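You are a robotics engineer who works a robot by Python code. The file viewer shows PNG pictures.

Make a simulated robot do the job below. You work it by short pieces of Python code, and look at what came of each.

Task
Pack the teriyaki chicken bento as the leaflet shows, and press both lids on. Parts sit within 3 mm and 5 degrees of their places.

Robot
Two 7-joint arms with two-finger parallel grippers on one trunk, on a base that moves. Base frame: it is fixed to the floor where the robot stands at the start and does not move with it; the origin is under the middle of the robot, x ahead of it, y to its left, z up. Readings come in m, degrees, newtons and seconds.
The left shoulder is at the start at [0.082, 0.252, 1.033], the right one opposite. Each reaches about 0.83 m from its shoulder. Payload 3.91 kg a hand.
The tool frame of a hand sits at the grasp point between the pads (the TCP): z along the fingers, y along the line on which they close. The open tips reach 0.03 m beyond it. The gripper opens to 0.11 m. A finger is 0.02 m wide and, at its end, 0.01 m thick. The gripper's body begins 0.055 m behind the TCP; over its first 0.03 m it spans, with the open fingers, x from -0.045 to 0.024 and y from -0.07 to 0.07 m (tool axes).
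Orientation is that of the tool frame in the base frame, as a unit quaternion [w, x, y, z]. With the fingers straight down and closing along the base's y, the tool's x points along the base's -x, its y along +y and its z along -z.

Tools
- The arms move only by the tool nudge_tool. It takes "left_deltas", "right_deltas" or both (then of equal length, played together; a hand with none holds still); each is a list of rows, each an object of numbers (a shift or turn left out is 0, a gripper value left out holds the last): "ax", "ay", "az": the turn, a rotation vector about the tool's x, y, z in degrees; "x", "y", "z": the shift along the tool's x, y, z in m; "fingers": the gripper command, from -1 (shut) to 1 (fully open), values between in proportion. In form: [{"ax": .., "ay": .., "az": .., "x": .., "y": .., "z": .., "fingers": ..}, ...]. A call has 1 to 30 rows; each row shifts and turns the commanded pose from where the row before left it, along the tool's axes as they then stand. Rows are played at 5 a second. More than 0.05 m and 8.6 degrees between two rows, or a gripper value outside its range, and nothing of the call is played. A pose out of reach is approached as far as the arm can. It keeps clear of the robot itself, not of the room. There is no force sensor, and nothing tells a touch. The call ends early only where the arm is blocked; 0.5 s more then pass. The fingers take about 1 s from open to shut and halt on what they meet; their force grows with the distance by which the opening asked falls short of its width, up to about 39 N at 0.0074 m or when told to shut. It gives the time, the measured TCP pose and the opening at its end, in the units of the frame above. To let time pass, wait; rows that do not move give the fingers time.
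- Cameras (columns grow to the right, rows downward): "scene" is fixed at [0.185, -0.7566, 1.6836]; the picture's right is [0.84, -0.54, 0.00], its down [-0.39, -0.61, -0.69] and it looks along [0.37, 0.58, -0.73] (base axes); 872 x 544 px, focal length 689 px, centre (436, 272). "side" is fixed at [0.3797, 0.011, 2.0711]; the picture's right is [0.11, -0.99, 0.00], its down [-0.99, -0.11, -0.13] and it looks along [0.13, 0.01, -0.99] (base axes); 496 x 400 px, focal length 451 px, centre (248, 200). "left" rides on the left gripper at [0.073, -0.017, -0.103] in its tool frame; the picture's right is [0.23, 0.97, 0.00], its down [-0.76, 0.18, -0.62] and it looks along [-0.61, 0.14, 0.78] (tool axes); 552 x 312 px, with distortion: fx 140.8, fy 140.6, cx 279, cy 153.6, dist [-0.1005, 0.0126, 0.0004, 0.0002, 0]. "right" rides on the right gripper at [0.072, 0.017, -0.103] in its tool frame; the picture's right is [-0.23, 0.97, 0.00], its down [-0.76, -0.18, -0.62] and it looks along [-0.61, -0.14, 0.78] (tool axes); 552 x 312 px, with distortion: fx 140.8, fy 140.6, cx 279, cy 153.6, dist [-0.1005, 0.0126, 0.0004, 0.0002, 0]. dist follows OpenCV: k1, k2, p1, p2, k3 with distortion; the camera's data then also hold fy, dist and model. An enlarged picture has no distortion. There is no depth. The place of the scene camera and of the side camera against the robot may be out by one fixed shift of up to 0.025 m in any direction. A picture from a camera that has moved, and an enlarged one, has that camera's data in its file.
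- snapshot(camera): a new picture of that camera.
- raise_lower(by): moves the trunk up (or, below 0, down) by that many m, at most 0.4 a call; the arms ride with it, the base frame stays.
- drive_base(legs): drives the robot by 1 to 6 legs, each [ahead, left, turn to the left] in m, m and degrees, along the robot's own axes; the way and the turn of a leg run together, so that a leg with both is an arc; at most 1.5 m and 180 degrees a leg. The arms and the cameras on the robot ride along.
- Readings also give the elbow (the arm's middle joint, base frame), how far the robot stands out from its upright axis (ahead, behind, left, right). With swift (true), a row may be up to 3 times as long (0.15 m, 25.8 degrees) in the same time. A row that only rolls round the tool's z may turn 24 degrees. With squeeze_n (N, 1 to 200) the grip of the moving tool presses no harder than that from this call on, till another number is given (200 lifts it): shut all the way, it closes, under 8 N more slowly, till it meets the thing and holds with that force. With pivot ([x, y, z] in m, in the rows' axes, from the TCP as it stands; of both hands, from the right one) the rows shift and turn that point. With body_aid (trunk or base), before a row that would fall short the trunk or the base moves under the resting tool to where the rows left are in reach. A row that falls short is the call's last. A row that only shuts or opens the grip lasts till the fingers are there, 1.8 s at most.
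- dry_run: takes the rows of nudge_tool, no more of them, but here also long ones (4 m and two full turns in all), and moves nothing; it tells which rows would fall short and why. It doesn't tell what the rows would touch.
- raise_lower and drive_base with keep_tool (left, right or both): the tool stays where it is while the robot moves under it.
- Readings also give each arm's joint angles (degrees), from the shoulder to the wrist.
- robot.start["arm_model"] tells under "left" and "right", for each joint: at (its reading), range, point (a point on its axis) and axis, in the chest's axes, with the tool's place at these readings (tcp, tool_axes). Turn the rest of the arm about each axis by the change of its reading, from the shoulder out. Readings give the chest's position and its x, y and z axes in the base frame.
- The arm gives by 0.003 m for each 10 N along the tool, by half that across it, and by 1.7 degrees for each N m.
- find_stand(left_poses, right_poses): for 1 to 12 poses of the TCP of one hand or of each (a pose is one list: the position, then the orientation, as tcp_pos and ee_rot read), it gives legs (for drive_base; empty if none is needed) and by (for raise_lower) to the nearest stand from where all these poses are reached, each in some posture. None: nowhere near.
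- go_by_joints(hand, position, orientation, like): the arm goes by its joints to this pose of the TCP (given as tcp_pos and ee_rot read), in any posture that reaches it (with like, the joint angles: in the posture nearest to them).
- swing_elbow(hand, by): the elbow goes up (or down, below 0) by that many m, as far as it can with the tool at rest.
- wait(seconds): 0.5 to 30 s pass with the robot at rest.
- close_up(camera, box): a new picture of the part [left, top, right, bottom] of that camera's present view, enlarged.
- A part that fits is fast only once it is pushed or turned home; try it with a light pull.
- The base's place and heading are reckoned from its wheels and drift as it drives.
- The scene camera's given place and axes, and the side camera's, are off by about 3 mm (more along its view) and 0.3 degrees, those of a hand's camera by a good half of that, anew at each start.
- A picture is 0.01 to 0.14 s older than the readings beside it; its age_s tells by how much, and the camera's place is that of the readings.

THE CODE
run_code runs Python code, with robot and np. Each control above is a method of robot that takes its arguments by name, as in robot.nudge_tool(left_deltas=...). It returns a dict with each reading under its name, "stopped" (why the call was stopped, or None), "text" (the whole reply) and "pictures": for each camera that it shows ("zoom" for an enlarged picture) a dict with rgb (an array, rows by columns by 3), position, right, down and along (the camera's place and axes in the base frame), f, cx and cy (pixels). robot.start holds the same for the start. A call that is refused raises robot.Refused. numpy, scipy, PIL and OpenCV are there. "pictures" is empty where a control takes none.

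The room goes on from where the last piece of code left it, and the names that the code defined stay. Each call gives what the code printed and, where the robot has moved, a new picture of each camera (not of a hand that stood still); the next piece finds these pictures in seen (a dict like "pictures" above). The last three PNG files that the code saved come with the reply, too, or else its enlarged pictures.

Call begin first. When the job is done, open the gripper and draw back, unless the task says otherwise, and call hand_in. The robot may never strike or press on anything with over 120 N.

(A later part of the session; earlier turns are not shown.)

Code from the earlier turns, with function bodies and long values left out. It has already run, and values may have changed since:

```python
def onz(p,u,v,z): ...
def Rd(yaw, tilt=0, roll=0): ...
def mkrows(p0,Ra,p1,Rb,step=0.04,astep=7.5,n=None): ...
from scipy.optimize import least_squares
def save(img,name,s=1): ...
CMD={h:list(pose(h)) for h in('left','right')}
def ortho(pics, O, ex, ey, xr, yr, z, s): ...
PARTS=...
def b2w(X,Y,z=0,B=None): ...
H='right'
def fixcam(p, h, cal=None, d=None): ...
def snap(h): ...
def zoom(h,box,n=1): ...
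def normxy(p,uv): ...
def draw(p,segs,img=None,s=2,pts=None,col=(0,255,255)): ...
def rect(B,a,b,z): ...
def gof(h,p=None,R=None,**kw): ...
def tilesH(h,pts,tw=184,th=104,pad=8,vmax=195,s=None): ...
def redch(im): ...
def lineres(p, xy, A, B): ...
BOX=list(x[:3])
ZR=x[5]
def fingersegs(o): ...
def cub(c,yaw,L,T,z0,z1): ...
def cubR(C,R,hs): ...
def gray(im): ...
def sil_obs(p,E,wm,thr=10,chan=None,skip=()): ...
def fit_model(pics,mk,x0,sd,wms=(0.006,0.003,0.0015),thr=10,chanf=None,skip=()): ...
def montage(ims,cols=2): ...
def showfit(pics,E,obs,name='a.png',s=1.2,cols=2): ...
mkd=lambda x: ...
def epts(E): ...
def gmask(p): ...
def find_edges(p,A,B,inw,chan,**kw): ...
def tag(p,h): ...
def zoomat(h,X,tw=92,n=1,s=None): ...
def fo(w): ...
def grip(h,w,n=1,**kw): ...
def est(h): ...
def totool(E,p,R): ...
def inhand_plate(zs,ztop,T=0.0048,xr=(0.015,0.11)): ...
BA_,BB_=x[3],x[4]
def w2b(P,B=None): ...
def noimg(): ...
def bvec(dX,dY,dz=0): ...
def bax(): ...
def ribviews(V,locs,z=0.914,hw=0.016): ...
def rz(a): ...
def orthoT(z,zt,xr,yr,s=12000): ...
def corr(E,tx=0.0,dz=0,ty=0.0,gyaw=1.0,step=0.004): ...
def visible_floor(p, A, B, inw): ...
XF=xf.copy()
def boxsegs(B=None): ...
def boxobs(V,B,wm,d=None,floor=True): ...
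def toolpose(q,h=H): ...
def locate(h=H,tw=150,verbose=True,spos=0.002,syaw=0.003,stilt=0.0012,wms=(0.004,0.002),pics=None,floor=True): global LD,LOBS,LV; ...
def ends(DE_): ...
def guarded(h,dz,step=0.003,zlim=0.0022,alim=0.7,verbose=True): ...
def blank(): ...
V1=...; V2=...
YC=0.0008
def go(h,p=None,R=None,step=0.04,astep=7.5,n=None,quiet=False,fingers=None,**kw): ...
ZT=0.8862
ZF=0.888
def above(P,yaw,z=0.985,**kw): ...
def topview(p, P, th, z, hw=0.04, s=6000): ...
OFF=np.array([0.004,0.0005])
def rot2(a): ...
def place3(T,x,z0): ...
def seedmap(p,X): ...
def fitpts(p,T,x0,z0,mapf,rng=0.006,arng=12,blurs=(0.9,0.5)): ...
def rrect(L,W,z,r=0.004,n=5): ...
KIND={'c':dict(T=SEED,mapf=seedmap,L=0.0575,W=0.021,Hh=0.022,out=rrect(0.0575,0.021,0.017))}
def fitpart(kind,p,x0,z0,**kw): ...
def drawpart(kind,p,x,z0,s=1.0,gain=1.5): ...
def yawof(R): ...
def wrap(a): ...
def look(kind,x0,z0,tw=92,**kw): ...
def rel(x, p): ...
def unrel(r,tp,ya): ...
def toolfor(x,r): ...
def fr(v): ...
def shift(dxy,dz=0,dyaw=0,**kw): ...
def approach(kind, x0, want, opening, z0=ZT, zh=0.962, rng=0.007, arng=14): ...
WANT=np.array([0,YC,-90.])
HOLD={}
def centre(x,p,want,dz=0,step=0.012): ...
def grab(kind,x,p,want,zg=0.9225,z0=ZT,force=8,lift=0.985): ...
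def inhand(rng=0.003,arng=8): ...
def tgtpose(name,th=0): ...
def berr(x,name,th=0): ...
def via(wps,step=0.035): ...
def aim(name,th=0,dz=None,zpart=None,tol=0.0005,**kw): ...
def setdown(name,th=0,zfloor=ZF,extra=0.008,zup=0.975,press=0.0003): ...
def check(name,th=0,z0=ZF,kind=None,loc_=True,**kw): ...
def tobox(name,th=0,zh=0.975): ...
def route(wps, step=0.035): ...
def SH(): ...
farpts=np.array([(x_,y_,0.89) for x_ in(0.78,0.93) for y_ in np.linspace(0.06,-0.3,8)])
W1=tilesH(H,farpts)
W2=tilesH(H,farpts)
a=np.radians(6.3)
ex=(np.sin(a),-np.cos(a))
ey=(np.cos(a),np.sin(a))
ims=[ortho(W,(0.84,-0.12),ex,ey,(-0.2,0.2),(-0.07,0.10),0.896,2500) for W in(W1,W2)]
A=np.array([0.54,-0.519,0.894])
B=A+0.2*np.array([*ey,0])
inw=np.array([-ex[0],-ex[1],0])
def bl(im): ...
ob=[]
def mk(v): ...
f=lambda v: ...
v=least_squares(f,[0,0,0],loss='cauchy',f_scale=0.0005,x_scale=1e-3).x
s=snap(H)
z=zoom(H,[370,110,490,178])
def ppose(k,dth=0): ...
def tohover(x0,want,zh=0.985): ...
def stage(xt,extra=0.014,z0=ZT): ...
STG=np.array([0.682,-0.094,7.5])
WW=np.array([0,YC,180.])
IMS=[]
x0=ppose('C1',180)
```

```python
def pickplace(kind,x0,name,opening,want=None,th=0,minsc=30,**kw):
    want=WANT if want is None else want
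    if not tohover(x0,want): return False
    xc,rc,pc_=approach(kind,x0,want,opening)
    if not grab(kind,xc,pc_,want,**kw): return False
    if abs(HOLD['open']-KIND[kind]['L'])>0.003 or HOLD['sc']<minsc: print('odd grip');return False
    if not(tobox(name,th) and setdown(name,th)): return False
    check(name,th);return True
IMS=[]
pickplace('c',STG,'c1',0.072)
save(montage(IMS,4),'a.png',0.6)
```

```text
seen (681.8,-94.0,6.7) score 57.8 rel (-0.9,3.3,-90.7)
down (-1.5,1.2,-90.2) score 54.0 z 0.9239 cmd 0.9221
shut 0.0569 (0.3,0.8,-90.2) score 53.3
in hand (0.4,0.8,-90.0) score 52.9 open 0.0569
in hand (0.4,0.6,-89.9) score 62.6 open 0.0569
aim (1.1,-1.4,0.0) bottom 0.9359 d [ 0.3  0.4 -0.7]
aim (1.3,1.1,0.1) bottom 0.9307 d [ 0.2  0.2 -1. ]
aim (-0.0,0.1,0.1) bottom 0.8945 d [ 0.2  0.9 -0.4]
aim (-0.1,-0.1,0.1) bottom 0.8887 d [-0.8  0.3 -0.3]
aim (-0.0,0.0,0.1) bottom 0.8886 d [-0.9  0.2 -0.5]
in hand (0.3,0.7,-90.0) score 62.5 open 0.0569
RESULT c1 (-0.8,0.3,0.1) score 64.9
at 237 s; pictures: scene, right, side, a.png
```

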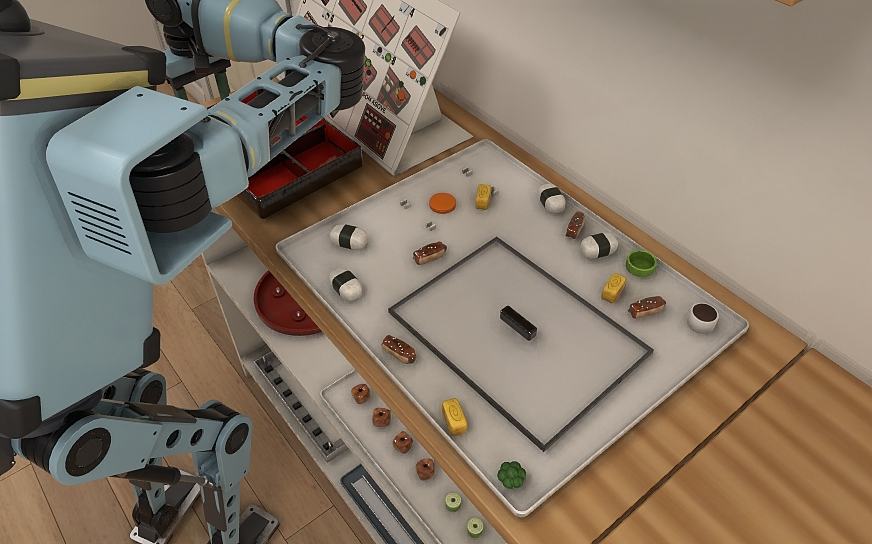

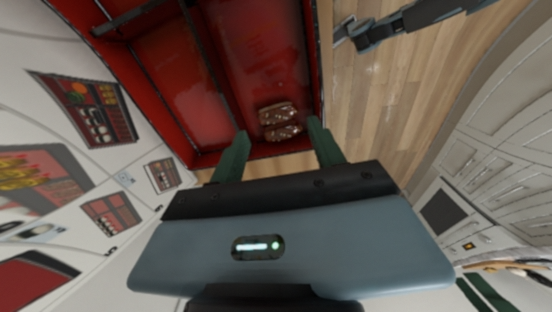

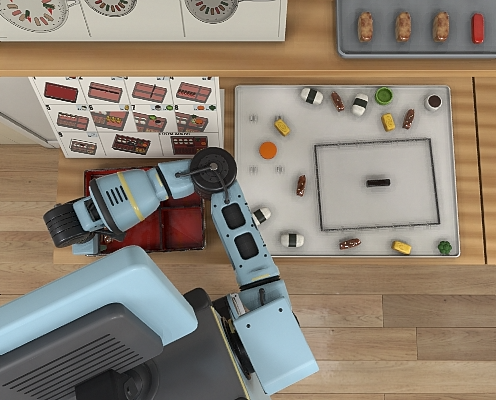

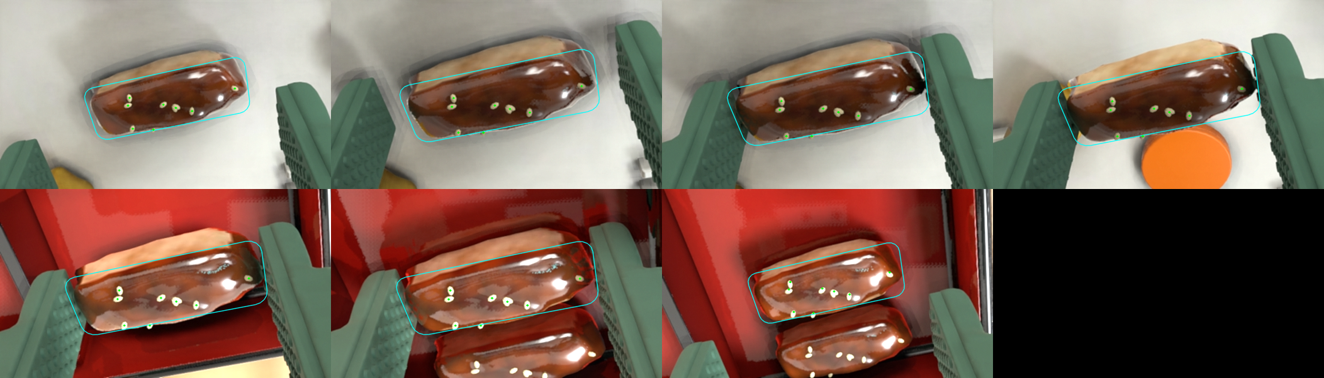

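```python
IMS=[];x0=ppose('C2',180)
if tohover(x0,WW):
    xc,rc,pc_=approach('c',x0,WW,0.036)
    if grab('c',xc,pc_,WW) and abs(HOLD['open']-0.021)<0.003 and stage(STG):
        pickplace('c',STG,'c2',0.072)
save(montage(IMS[1:3]+IMS[-2:],4),'a.png',0.6)
```

```text
seen (827.1,-178.4,-150.7) score 58.5 rel (-4.6,2.7,-174.4)
down (1.4,-0.6,179.8) score 50.1 z 0.9244 cmd 0.9226
shut 0.0203 (-0.7,0.8,179.4) score 41.4
in hand (-0.2,0.9,179.6) score 37.2 open 0.0203
in hand (-0.4,1.1,-180.0) score 49.9 open 0.0203
seen (679.1,-95.5,7.4) score 57.7 rel (-0.4,4.3,-89.8)
down (2.4,1.3,-90.0) score 54.7 z 0.9234 cmd 0.9224
shut 0.0567 (0.4,0.9,-90.2) score 52.2
in hand (0.6,1.0,-90.1) score 53.5 open 0.0567
in hand (0.5,0.8,-89.7) score 62.0 open 0.0567
aim (-0.2,1.6,0.7) bottom 0.9379 d [ 0.7  0.5 -0.5]
aim (-0.4,0.1,0.2) bottom 0.9301 d [ 0.4  0.6 -0.4]
aim (-0.4,-1.0,0.2) bottom 0.8916 d [ 0.   0.  -0.4]
aim (0.1,0.1,0.2) bottom 0.8925 d [ 0.9  0.1 -0.7]
aim (1.0,-0.5,0.2) bottom 0.8895 d [-0.  -0.  -0.5]
aim (-0.2,-0.4,0.2) bottom 0.8892 d [ 0.1  0.  -1.2]
in hand (0.3,0.8,-89.9) score 62.2 open 0.057
RESULT c2 (-1.4,-0.1,0.3) score 64.5
at 282 s; pictures: scene, right, side, a.png
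```

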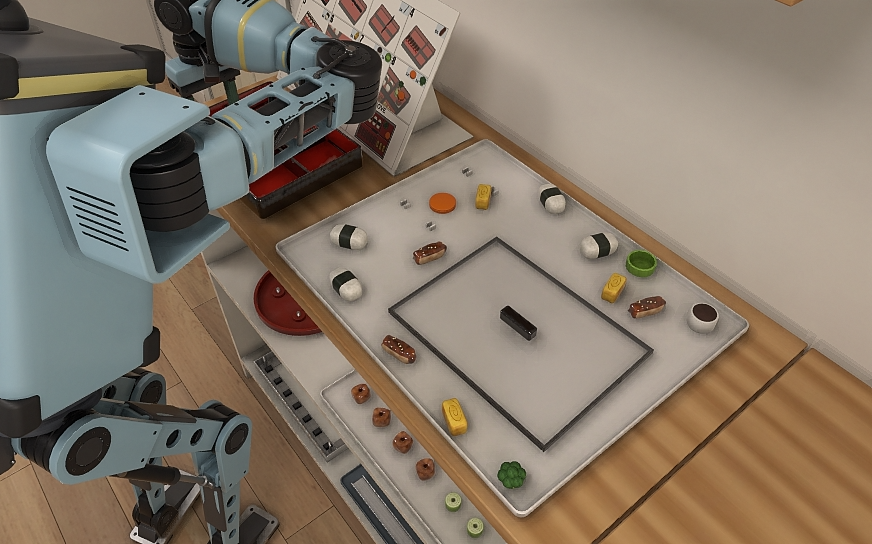

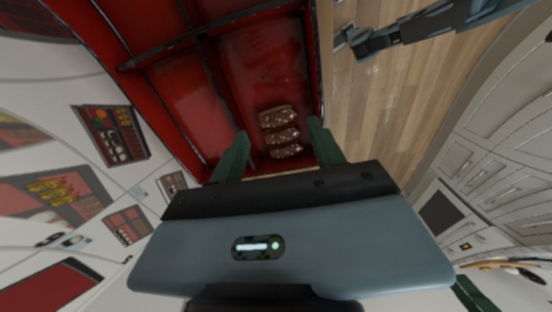

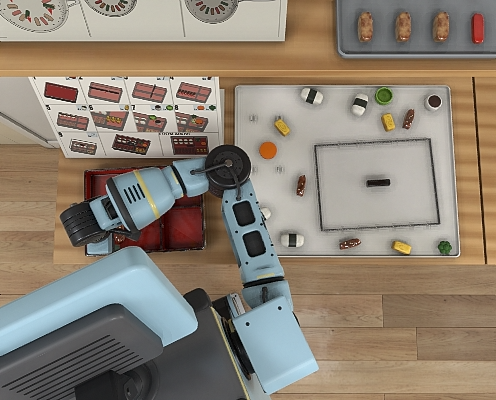

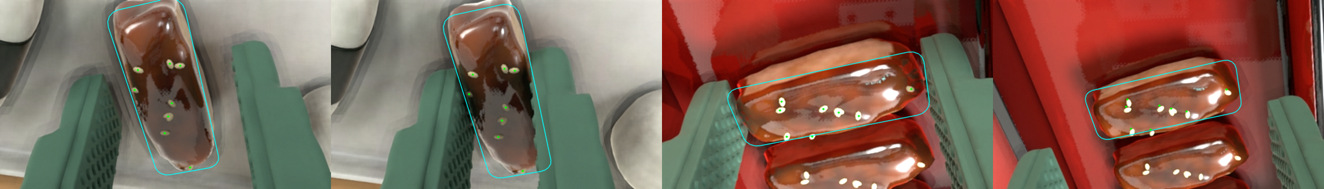

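```python
gof(H,b2w(-0.05,0.03,1.03),Rd(BOX[2]+20),fingers=1.0,quiet=True);grip(H,0.11,2)
locate();VA=LV
for k in range(3): check(f'c{k}',loc_=False)
gof(H,b2w(-0.03,-0.03,1.03),Rd(BOX[2]+90),quiet=True)
locate();VB=LV
for k in range(3): check(f'c{k}',loc_=False)
def divsegs(v,B=None):
    # v: long Y at left/right, short X at near/far, top z, thickness
    yl,yr,xn,xf_,z,T=v;out=[]
    for sg in(1,-1):
        out.append((b2w(-0.135,yl+sg*T/2,z,B),b2w(0.135,yr+sg*T/2,z,B),(b2w(0,sg,0,B)-b2w(0,0,0,B))))
    for sg in(1,-1):
        out.append((b2w(xn+sg*T/2,-0.095,z,B),b2w(xf_+sg*T/2,0.095,z,B),(b2w(sg,0,0,B)-b2w(0,0,0,B))))
    return out
DV=np.array([0,0,0.0402,0.0402,0.922,0.0048])
for wm in(0.003,0.0015):
    ob=[]
    for p in VA+VB:
        ch=redch(p['rgb'])
        for si,(A,B_,inw) in enumerate(divsegs(DV)):
            if (p['position']-A)@inw>0.0: continue   # only the far edge is a clean outline
            uv=find_edges(p,A,B_,inw,ch,wm=wm,n=50,thr=10)
            if len(uv)>3: ob.append((p,si,normxy(p,uv)))
    f=lambda v:np.r_[np.concatenate([lineres(p,xy,*divsegs(v)[si][:2]) for p,si,xy in ob]),(v[4]-0.9222)*0.3,(v[5]-0.0047)*1]
    DV=least_squares(f,DV,loss='cauchy',f_scale=0.0004,x_scale=1e-3).x;print(DV*1000,[sum(len(o[2]) for o in ob if o[1]==i) for i in range(4)],np.median(np.abs(f(DV))))
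blank()
```

```text
locate: d [ 1.2 -1.4 -0.6 -0.8  0.7  1. ] n [50, 52, 6, 40, 59, 51, 13, 35] med 0.11
RESULT c0 (-0.2,-0.1,0.3) score 66.1
RESULT c1 (-0.8,0.2,-0.2) score 67.3
RESULT c2 (-1.7,-0.2,0.3) score 66.9
locate: d [ 0.3 -0.1 -0.4 -0.4  0.5  2.5] n [83, 0, 45, 75, 110, 0, 0, 51] med 0.08
RESULT c0 (0.2,-0.3,0.3) score 63.2
RESULT c1 (-0.3,0.1,-0.2) score 64.8
RESULT c2 (-1.1,-0.2,0.2) score 65.4
[  0.5458   0.652   41.0307  40.0459 922.3185   4.5831] [162, 0, 48, 171] 8.145086025077841e-05
[  0.5341   0.6456  41.0279  40.0425 922.3272   4.5838] [163, 0, 49, 172] 8.491787791408607e-05
at 288 s; pictures: scene, right, side
```

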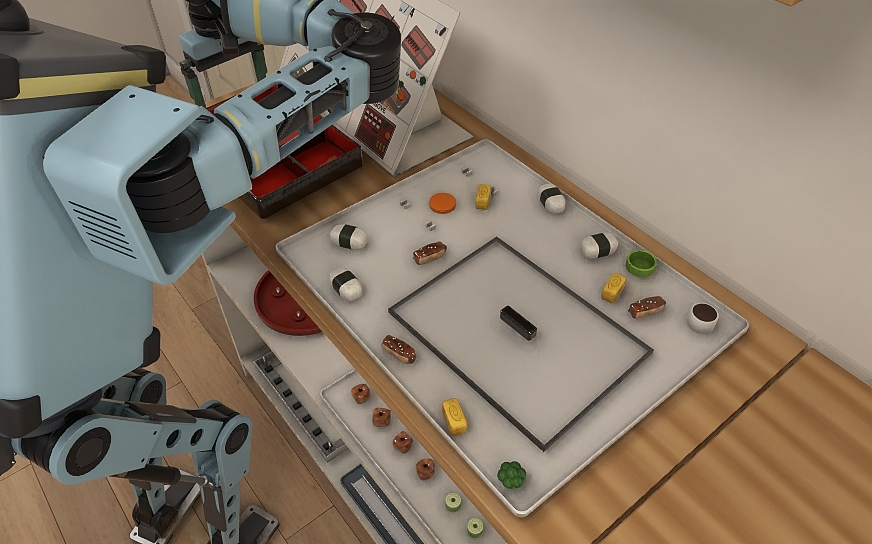

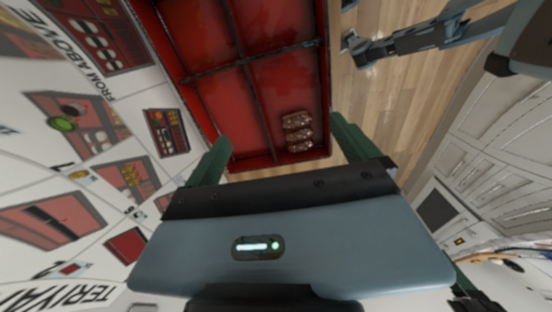

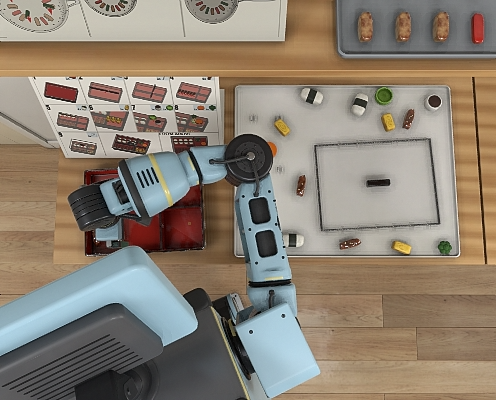

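```python
def boxsegs(B=None):
    B=BOX if B is None else B;return rect(B,BA_,BB_,ZR)+rect(B,*XF)+divsegs(DV,B)
def boxobs(V,B,wm,d=None,floor=True):
    obs=[]
    for p in V:
        q=fixcam(p,p['h'],None,d);ch=redch(p['rgb'])
        for si,(A,B_,inw) in enumerate(boxsegs(B)):
            if 3<si<8 and (not floor or not visible_floor(q,A,B_,inw)): continue
            if si>=8 and (not floor or (q['position']-A)@inw>0.0): continue
            uv=find_edges(q,A,B_,inw,ch,wm=wm if si<4 else min(wm,0.0025),n=50,thr=10)
            if len(uv)>=3: obs.append((p,si,normxy(p,uv),uv))
    return obs
def readjust(name,opening,want=None,th=0,kind=None,zg=0.9245):
    kind=kind or name[0];want=WANT if want is None else want
    x0=tgtpose(name,th)
    xy,ya=toolfor(x0,want)
    if not route([((*xy,0.995),Rd(ya))]): return False
    xc,rc,pc_=approach(kind,x0,want,opening,z0=ZF,zh=0.968,rng=0.005,arng=8)
    if not grab(kind,xc,pc_,want,zg=zg,z0=ZF,lift=zg+0.012): return False
    if not setdown2(name,th): return False
    check(name,th,kind=kind);return True
def setdown2(name,th=0,zfloor=ZF,extra=0.008,zup=0.975,press=0.0003):
    e,d,dy,zb=aim(name,th)
    if np.abs(e[:2]).max()>0.008: print('far off');return False
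    if zb>0.935:
        if not shift(d,0.93-zb,dy,quiet=True): return False
        e,d,dy,zb=aim(name,th)
    if not shift(d*0.8,zfloor+0.004-zb,dy,step=0.01,quiet=True): return False
    for i in range(4):
        e,d,dy,zb=aim(name,th)
        if np.abs(e[:2]).max()<0.0006: break
        shift(d*0.8,0,dy,quiet=True)
    shift(d*0.0,zfloor-press-zb,0,step=0.003,quiet=True)
    inhand();e,d,dy,zb=aim(name,th)
    if zb>zfloor+0.0015 or np.abs(e[:2]).max()>0.0008: shift(d*0.8,min(0,zfloor+0.0005-zb),0,quiet=True);inhand();e,d,dy,zb=aim(name,th)
    o=HOLD['open'];grip(H,o+extra,3)
    go(H,CMD[H][0]+[0,0,0.012],step=0.006,quiet=True)
    gof(H,np.r_[CMD[H][0][:2],zup],step=0.02,quiet=True)
    return True
def setdown(name,th=0,**kw):
    inhand();return setdown2(name,th,**kw)
IMS=[];readjust('c2',0.066)
save(montage(IMS[1:3]+IMS[-2:],4),'a.png',0.6)
```

```text
seen (413.8,348.3,10.0) score 64.2 rel (-3.5,0.4,-90.1)
down (1.2,0.4,-90.0) score 62.9 z 0.9216 cmd 0.9244
shut 0.0569 (1.1,0.5,-90.1) score 62.5
in hand (0.6,0.3,-90.1) score 62.1 open 0.0569
aim (-2.8,1.2,0.2) bottom 0.8978 d [ 0.6  0.5 -0.4]
aim (-1.0,-0.7,0.1) bottom 0.8925 d [1.  0.5 0.2]
aim (-0.4,0.4,0.1) bottom 0.8928 d [ 2.   0.7 -0.1]
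in hand (0.6,0.3,-90.0) score 62.0 open 0.0569
aim (0.3,0.8,0.3) bottom 0.8878 d [ 1.1  1.1 -0.7]
in hand (0.6,0.3,-90.0) score 62.0 open 0.0569
aim (-0.5,0.4,0.3) bottom 0.8892 d [0.8 0.5 0. ]
RESULT c2 (0.1,0.0,0.3) score 64.8
at 301 s; pictures: scene, right, side, a.png
```

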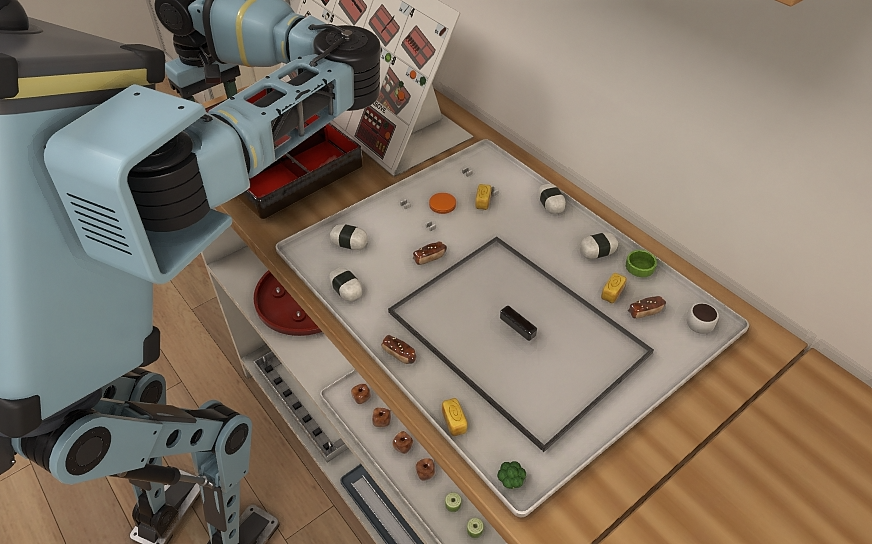

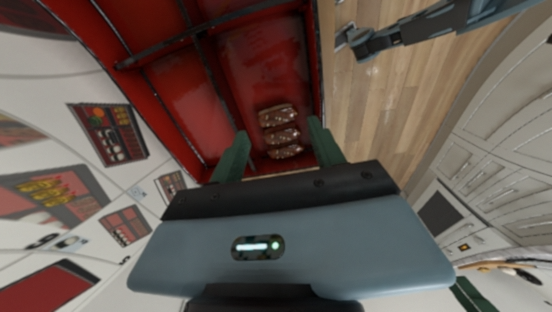

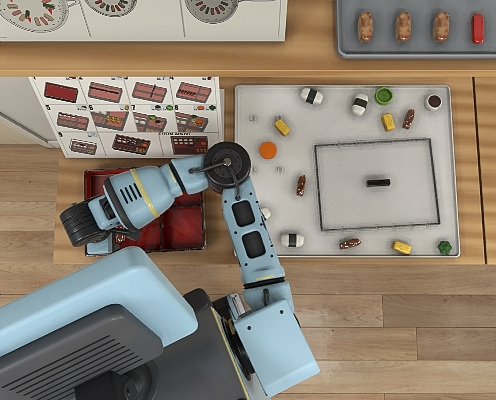

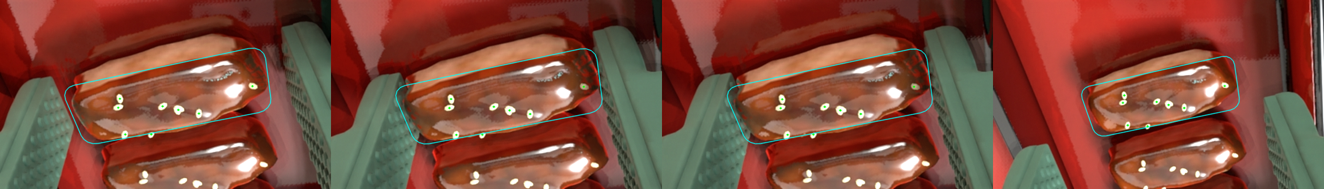

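```python
IMS=[]
pickplace('c',ppose('C5',180),'c3',0.072)
if IMS: save(montage(IMS[1:3]+IMS[-2:],4),'a.png',0.6)
```

```text
ROUTE: right hand would fall short: row 8, 9 (row 8: joint 7 at its end (1 is at the shoulder); short by 0.011 m and 4.0 degrees; another posture of the arm reaches the last pose; with body_aid the robot looks for a place from which the rows are in reach)
at 301 s; pictures: scene, side
```

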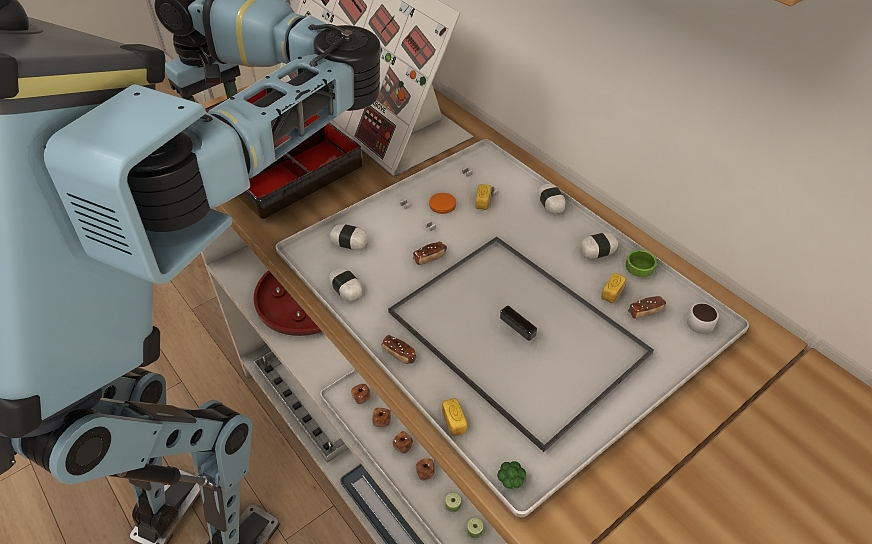

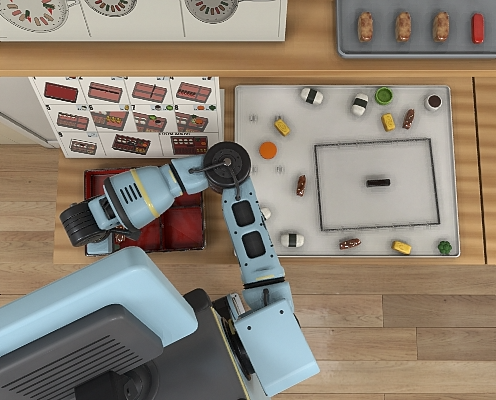

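```python
IMS=[];x0=ppose('C5',180)
if tohover(x0,WW):
    xc,rc,pc_=approach('c',x0,WW,0.038)
    if grab('c',xc,pc_,WW) and abs(HOLD['open']-0.021)<0.003 and stage(STG):
        pickplace('c',STG,'c3',0.072)
if IMS: save(montage(IMS[1:3]+IMS[-2:],4),'a.png',0.6)
```

```text
seen (589.3,-103.2,174.1) score 60.7 rel (-0.6,-0.1,178.4)
down (-0.6,2.8,-179.8) score 55.7 z 0.9226 cmd 0.9227
shut 0.0203 (0.4,0.4,179.6) score 52.6
in hand (0.4,0.4,179.6) score 50.2 open 0.0203
in hand (0.1,0.7,-179.7) score 46.3 open 0.0203
seen (680.3,-94.4,7.6) score 57.8 rel (-0.2,2.4,-89.9)
down (-0.6,1.4,-90.1) score 54.5 z 0.9240 cmd 0.9227
shut 0.057 (-0.4,0.7,-90.1) score 52.9
in hand (-0.3,0.8,-90.1) score 52.9 open 0.057
in hand (-0.3,0.7,-90.2) score 61.3 open 0.057
aim (0.8,0.4,0.2) bottom 0.9365 d [ 0.6  0.  -0.3]
aim (0.5,0.4,0.2) bottom 0.9308 d [0.9 1.1 0.5]
aim (-1.0,-1.3,0.2) bottom 0.8939 d [-0.1  0.4 -0.3]
aim (-0.2,-0.6,0.2) bottom 0.8938 d [ 0.7 -0.2 -0.7]
in hand (-0.4,0.7,-90.2) score 62.7 open 0.057
aim (-0.2,0.6,0.3) bottom 0.8888 d [0.8 0.6 0.2]
RESULT c3 (-0.7,0.6,0.5) score 64.8
at 346 s; pictures: scene, right, side, a.png
```

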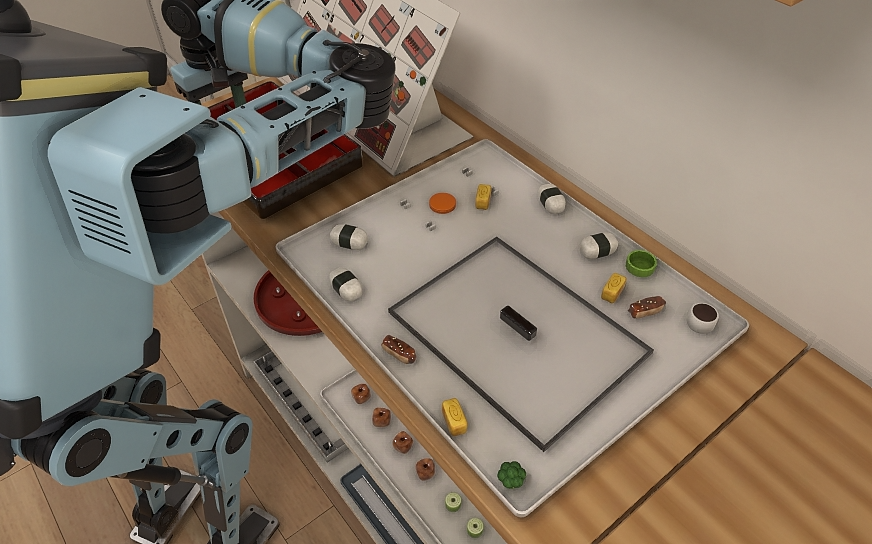

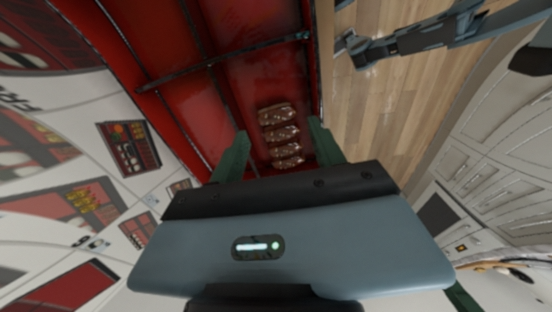

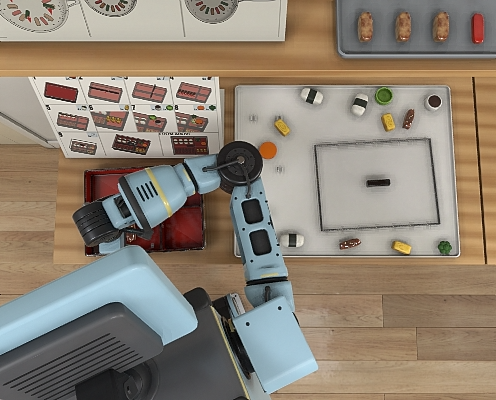

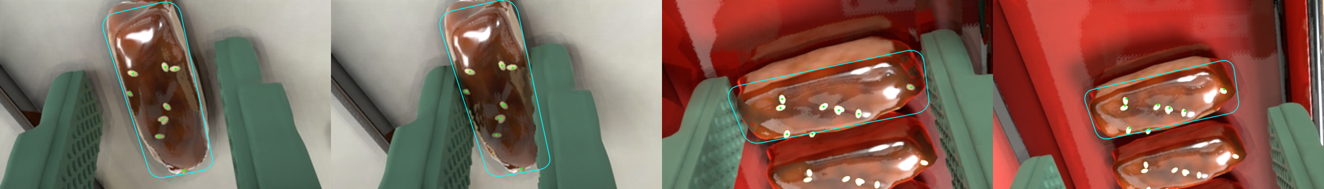

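```python
route([(np.r_[CMD[H][0][:2],0.995],None),((0.53,0.04,0.995),None),((0.58,-0.2,0.995),Rd(19))])
c6=ppose('C6',180);c3=ppose('C3',180)
import io,contextlib
def dq(wps):
    p,R=CMD[H];rows=[]
    for w in wps:
        rows+=mkrows(p,R,np.array(w[0],float),w[1],0.08,25);p,R=np.array(w[0],float),w[1]
    t=robot.dry_run(right_deltas=rows[:30])['text'];print(t[:260]);return t.startswith('every')
dq([((*c6[:2],0.985),Rd(19)),((*c6[:2],0.92),Rd(19))])
dq([((*c3[:2],0.985),Rd(-13.7)),((*c3[:2],0.92),Rd(-13.7))])
dq([((*c3[:2],0.985),Rd(-103.7)),((*c3[:2],0.92),Rd(-103.7))])
for k in['R2','R3','R4','T2','T3','B','G','S']:
    print(k,end=' ');P_=ppose(k);dq([((*P_[:2],0.985),Rd(19)),((*P_[:2],0.92),Rd(19))])
blank()
```

```text
every row is in reach
every row is in reach
every row is in reach
R2 every row is in reach
R3 right hand would fall short: row 3, 4 (row 3: joint 4 at its end (1 is at the shoulder); short by 0.024 m and 0.0 degrees; the last pose is in reach with the trunk moved by 0.05 m; with body_aid the robot looks for a place from which the rows are in reach)
R4 right hand would fall short: row 2, 3, 4 (row 2: joint 4 at its end (1 is at the shoulder); short by 0.008 m and 0.0 degrees; the last pose is in reach with the trunk moved by 0.1 m; with body_aid the robot looks for a place from which the rows are in reach)
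T2 every row is in reach
T3 every row is in reach
B every row is in reach
G right hand would fall short: row 4, 5 (row 4: the arm is stretched; short by 0.006 m and 0.0 degrees; the last pose is in reach with the trunk moved by -0.05 m; with body_aid the robot looks for a place from which the rows are in reach)
S right hand would fall short: row 5, 6 (row 5: the arm is stretched; short by 0.066 m and 0.0 degrees; no clear posture reaches the last pose from here; it does with the base 0.0 m ahead and -0.2 to the left; with body_aid the robot looks for a place from which
at 351 s; pictures: scene, right, side
```

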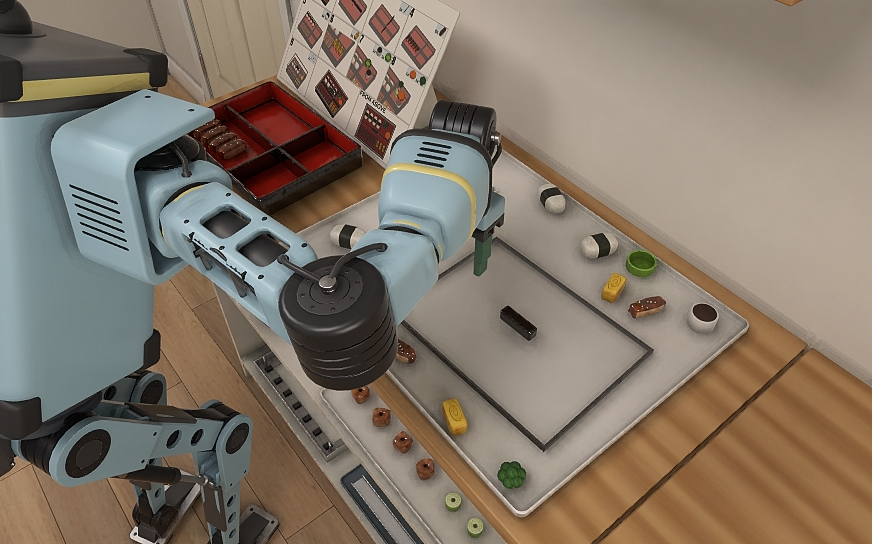

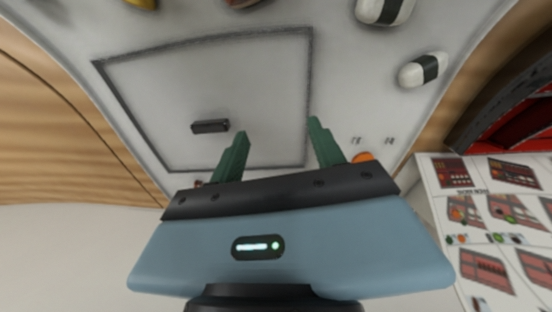

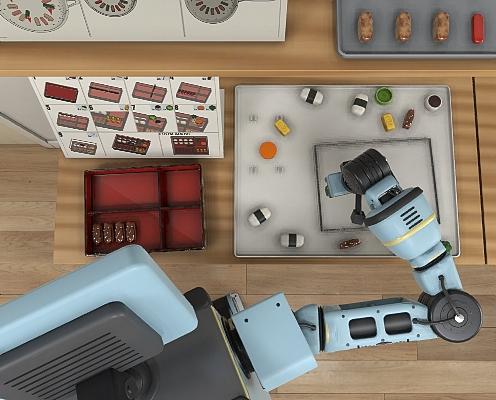

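```python
IMS=[]
pickplace('c',c3,'c4',0.070)
if IMS: save(montage(IMS[1:3]+IMS[-2:],4),'a.png',0.6)
```

```text
seen (802.3,-371.5,164.6) score 59.5 rel (0.1,4.7,-91.7)
down (1.2,2.3,-90.2) score 56.3 z 0.9233 cmd 0.9226
shut 0.0571 (1.2,0.5,-90.3) score 52.9
in hand (1.4,0.6,-90.3) score 60.0 open 0.0571
in hand (1.4,0.5,-90.2) score 62.1 open 0.0571
aim (0.0,1.0,0.3) bottom 0.9373 d [ 0.6  0.6 -0.8]
aim (0.3,-0.9,0.3) bottom 0.9301 d [1.5 0.1 0.5]
aim (0.2,0.3,0.3) bottom 0.8919 d [ 1.1  0.6 -0.3]
in hand (1.3,0.5,-90.2) score 62.9 open 0.0571
aim (-0.1,-0.1,0.2) bottom 0.8885 d [ 0.2  0.4 -1. ]
RESULT c4 (-0.6,-0.1,0.3) score 64.7
at 375 s; pictures: scene, right, side, a.png
```

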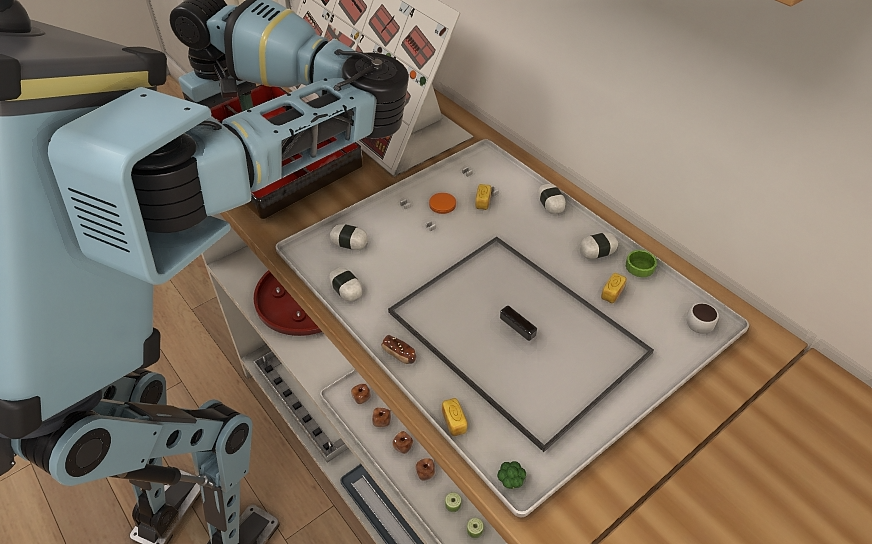

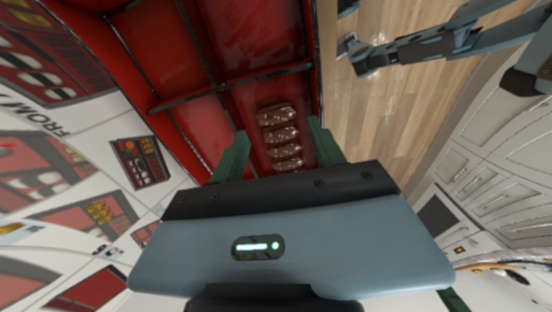

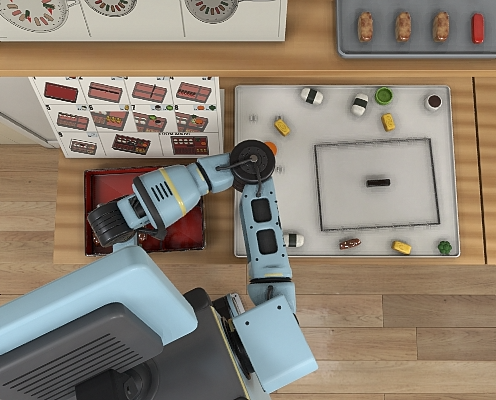

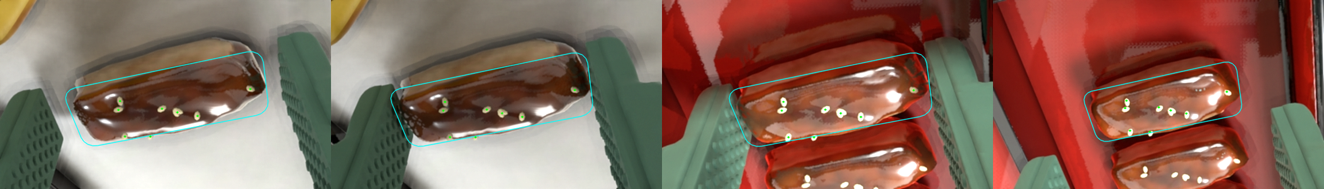

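```python
IMS=[];WR=np.array([0,YC,90.])
route([(np.r_[CMD[H][0][:2],0.995],None),((0.53,0.04,0.995),None),((0.55,-0.18,0.995),Rd(19))])
if tohover(c6,WR):
    xc,rc,pc_=approach('c',c6,WR,0.070)
    if grab('c',xc,pc_,WR) and abs(HOLD['open']-0.057)<0.003 and stage(STG):
        pickplace('c',STG,'c5',0.072)
if IMS: save(montage(IMS[1:3]+IMS[-2:],4),'a.png',0.6)
```

```text
seen (451.7,-243.2,109.2) score 58.3 rel (-1.0,0.7,90.5)
down (0.6,1.0,90.0) score 51.7 z 0.9230 cmd 0.9224
shut 0.0572 (0.3,1.0,90.4) score 54.3
in hand (0.4,0.9,90.9) score 55.0 open 0.0572
in hand (0.1,1.0,90.5) score 55.5 open 0.0572
seen (682.5,-98.5,6.8) score 59.7 rel (4.0,-0.8,-90.6)
down (3.3,0.6,-90.1) score 54.9 z 0.9222 cmd 0.9223
not gripped
at 404 s; pictures: scene, right, side, a.png
```

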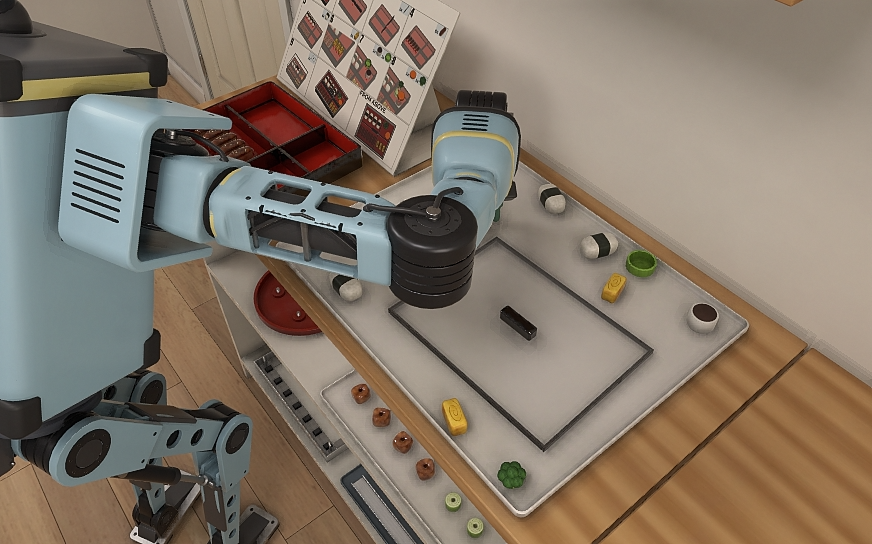

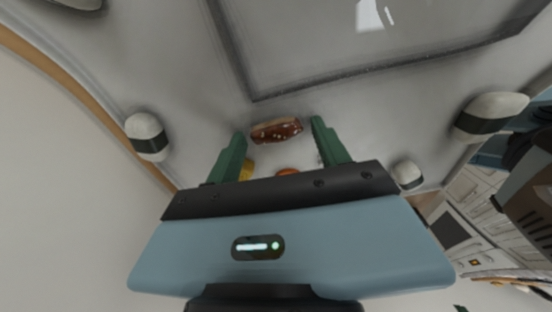

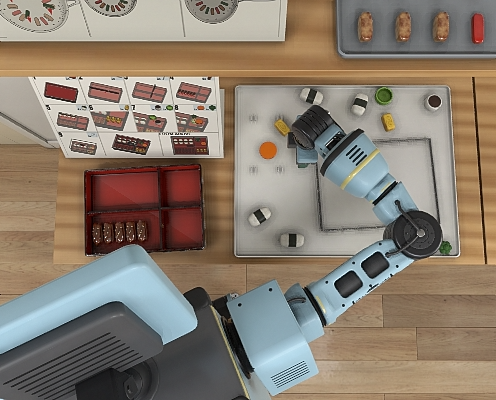

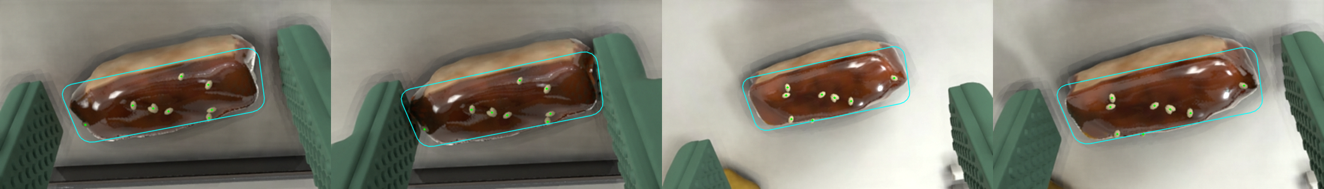

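```python
def grab(kind,x,p,want,zg=0.9225,z0=ZT,force=8,lift=0.985,mid=0.018):
    tp,_=toolpose(p);z=0.5*(tp[2]+CMD[H][0][2])
    if z-zg>mid+0.008:
        centre(x,p,want,dz=zg+mid-z);x,sc,p=look(kind,x,z0,rng=0.004,arng=4);z=0.5*(toolpose(p)[0][2]+CMD[H][0][2]);IMS.pop()
    ok=centre(x,p,want,dz=zg-z,step=0.008)
    for i in range(3):
        x1,sc,p1=look(kind,x,z0,rng=0.004,arng=4);r1=rel(x1,p1);print('down',fr(r1),'score %.1f'%sc,'z %.4f'%toolpose(p1)[0][2],'cmd %.4f'%CMD[H][0][2])
        if not ok or abs(r1[0]-want[0])>0.005 or abs(r1[1]-want[1])>0.005: print('not gripped');return False
        if i==2 or (abs(r1[0]-want[0])<0.0013 and abs(r1[1]-want[1])<0.0015): break
        centre(x1,p1,want);IMS.pop();x=x1
    o=grip(H,0.0,3,squeeze_n=force)
    x2,sc,p2=look(kind,x1,z0,rng=0.005,arng=12);r2=rel(x2,p2);zt=(2*toolpose(p2)[0][2]+toolpose(p1)[0][2]+CMD[H][0][2])/4
    print('shut',o,fr(r2),'score %.1f'%sc)
    HOLD.update(kind=kind,r=r2,dz=zt-z0,open=o)
    go(H,CMD[H][0]+[0,0,0.01],step=0.005,quiet=True)
    gof(H,np.r_[CMD[H][0][:2],lift],step=0.02,quiet=True)
    inhand();return True
IMS=[]
xc,sc,pc_=look('c',np.array([0.6825,-0.0985,6.8]),ZT)
if grab('c',xc,pc_,WANT) and abs(HOLD['open']-0.057)<0.003 and tobox('c5') and setdown('c5'): check('c5')
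save(montage(IMS[1:3]+IMS[-2:],4),'a.png',0.6)
```

```text
down (-1.4,1.9,-90.2) score 53.4 z 0.9232 cmd 0.9226
down (0.2,0.2,-90.3) score 54.6 z 0.9233 cmd 0.9226
shut 0.057 (0.5,0.8,-89.6) score 51.9
in hand (0.4,0.7,-89.5) score 51.1 open 0.057
in hand (0.2,0.7,-89.5) score 61.4 open 0.057
aim (0.7,-0.4,0.1) bottom 0.9397 d [ 1.3  0.3 -0.7]
aim (-1.3,-0.9,0.1) bottom 0.9300 d [ 1.1  0.9 -0.4]
aim (0.1,0.6,0.1) bottom 0.8916 d [ 0.8 -0.  -0.5]
aim (0.2,0.5,0.1) bottom 0.8917 d [ 0.9 -0.  -0.5]
in hand (0.1,0.6,-89.7) score 61.8 open 0.057
aim (-0.2,0.8,-0.1) bottom 0.8889 d [ 0.4  0.9 -0.9]
RESULT c5 (-0.9,0.9,-0.2) score 64.6
at 419 s; pictures: scene, right, side, a.png
```

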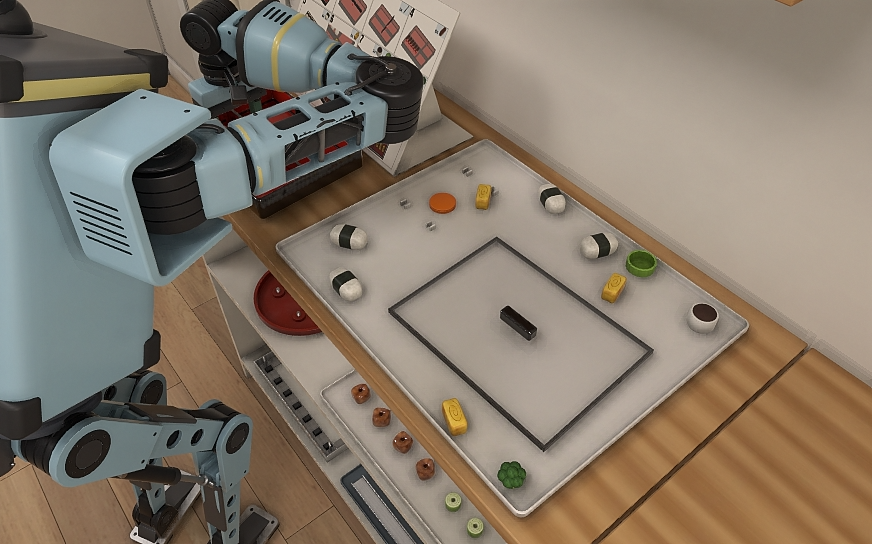

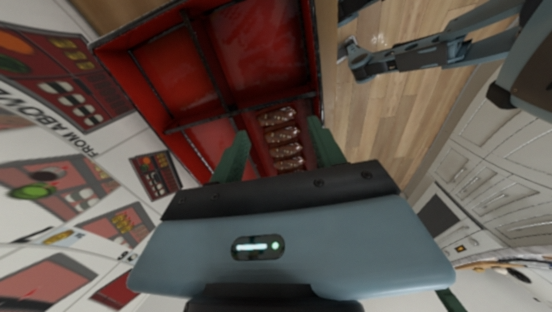

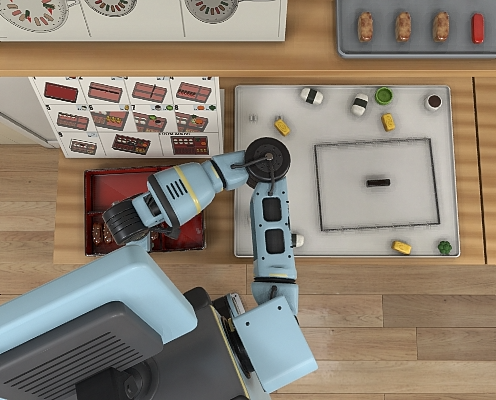

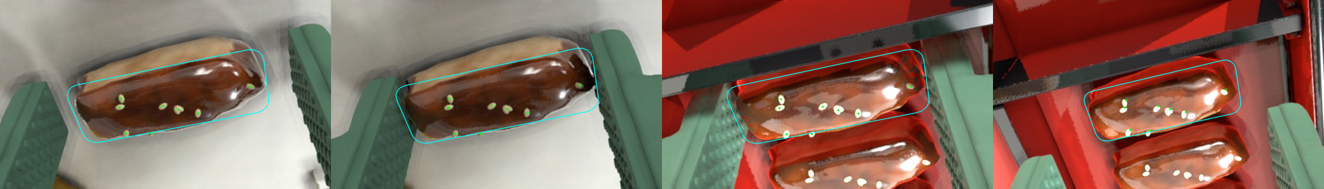

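```python
P=ppose('R3')[:2];print(P)
route([(np.r_[CMD[H][0][:2],0.995],None),((0.56,0.03,0.985),Rd(0))])
above(P,-5,0.975,quiet=True);za=zoomat(H,(*P,0.9),100,3)
gof(H,(P[0]+0.02,P[1]+0.02,0.98),Rd(43),quiet=True);zb=zoomat(H,(*P,0.9),100,3)
gof(H,(P[0]+0.04,P[1]+0.03,0.975),Rd(43,-25),quiet=True);zc=zoomat(H,(*P,0.9),100,3)
gof(H,(P[0]+0.03,P[1]+0.0,0.985),Rd(133,0),quiet=True);zd=zoomat(H,(*P,0.9),100,3)
save(montage([za['rgb'],zb['rgb'],zc['rgb'],zd['rgb']],2),'a.png',1.2)
save(montage([topview(z,P,-47,0.901) for z in(za,)],3),'b.png')
```

```text
[ 0.4975 -0.0065]
!! right at [0.5244 0.0176 0.9779] err [-13.1  -5.9   2.9] ang [-11.7  12.6  -0.2] open 0.0652 q [101  87 -73 144  87 -87  46]
!! right at [ 0.5167 -0.0106  0.9965] err [-10.8  -4.1  11.5] ang [-11.9  12.7  -0.2] open 0.0652 q [ 107   79  -75  132  106 -109  -44]
at 429 s; pictures: scene, right, side, a.png, b.png
```

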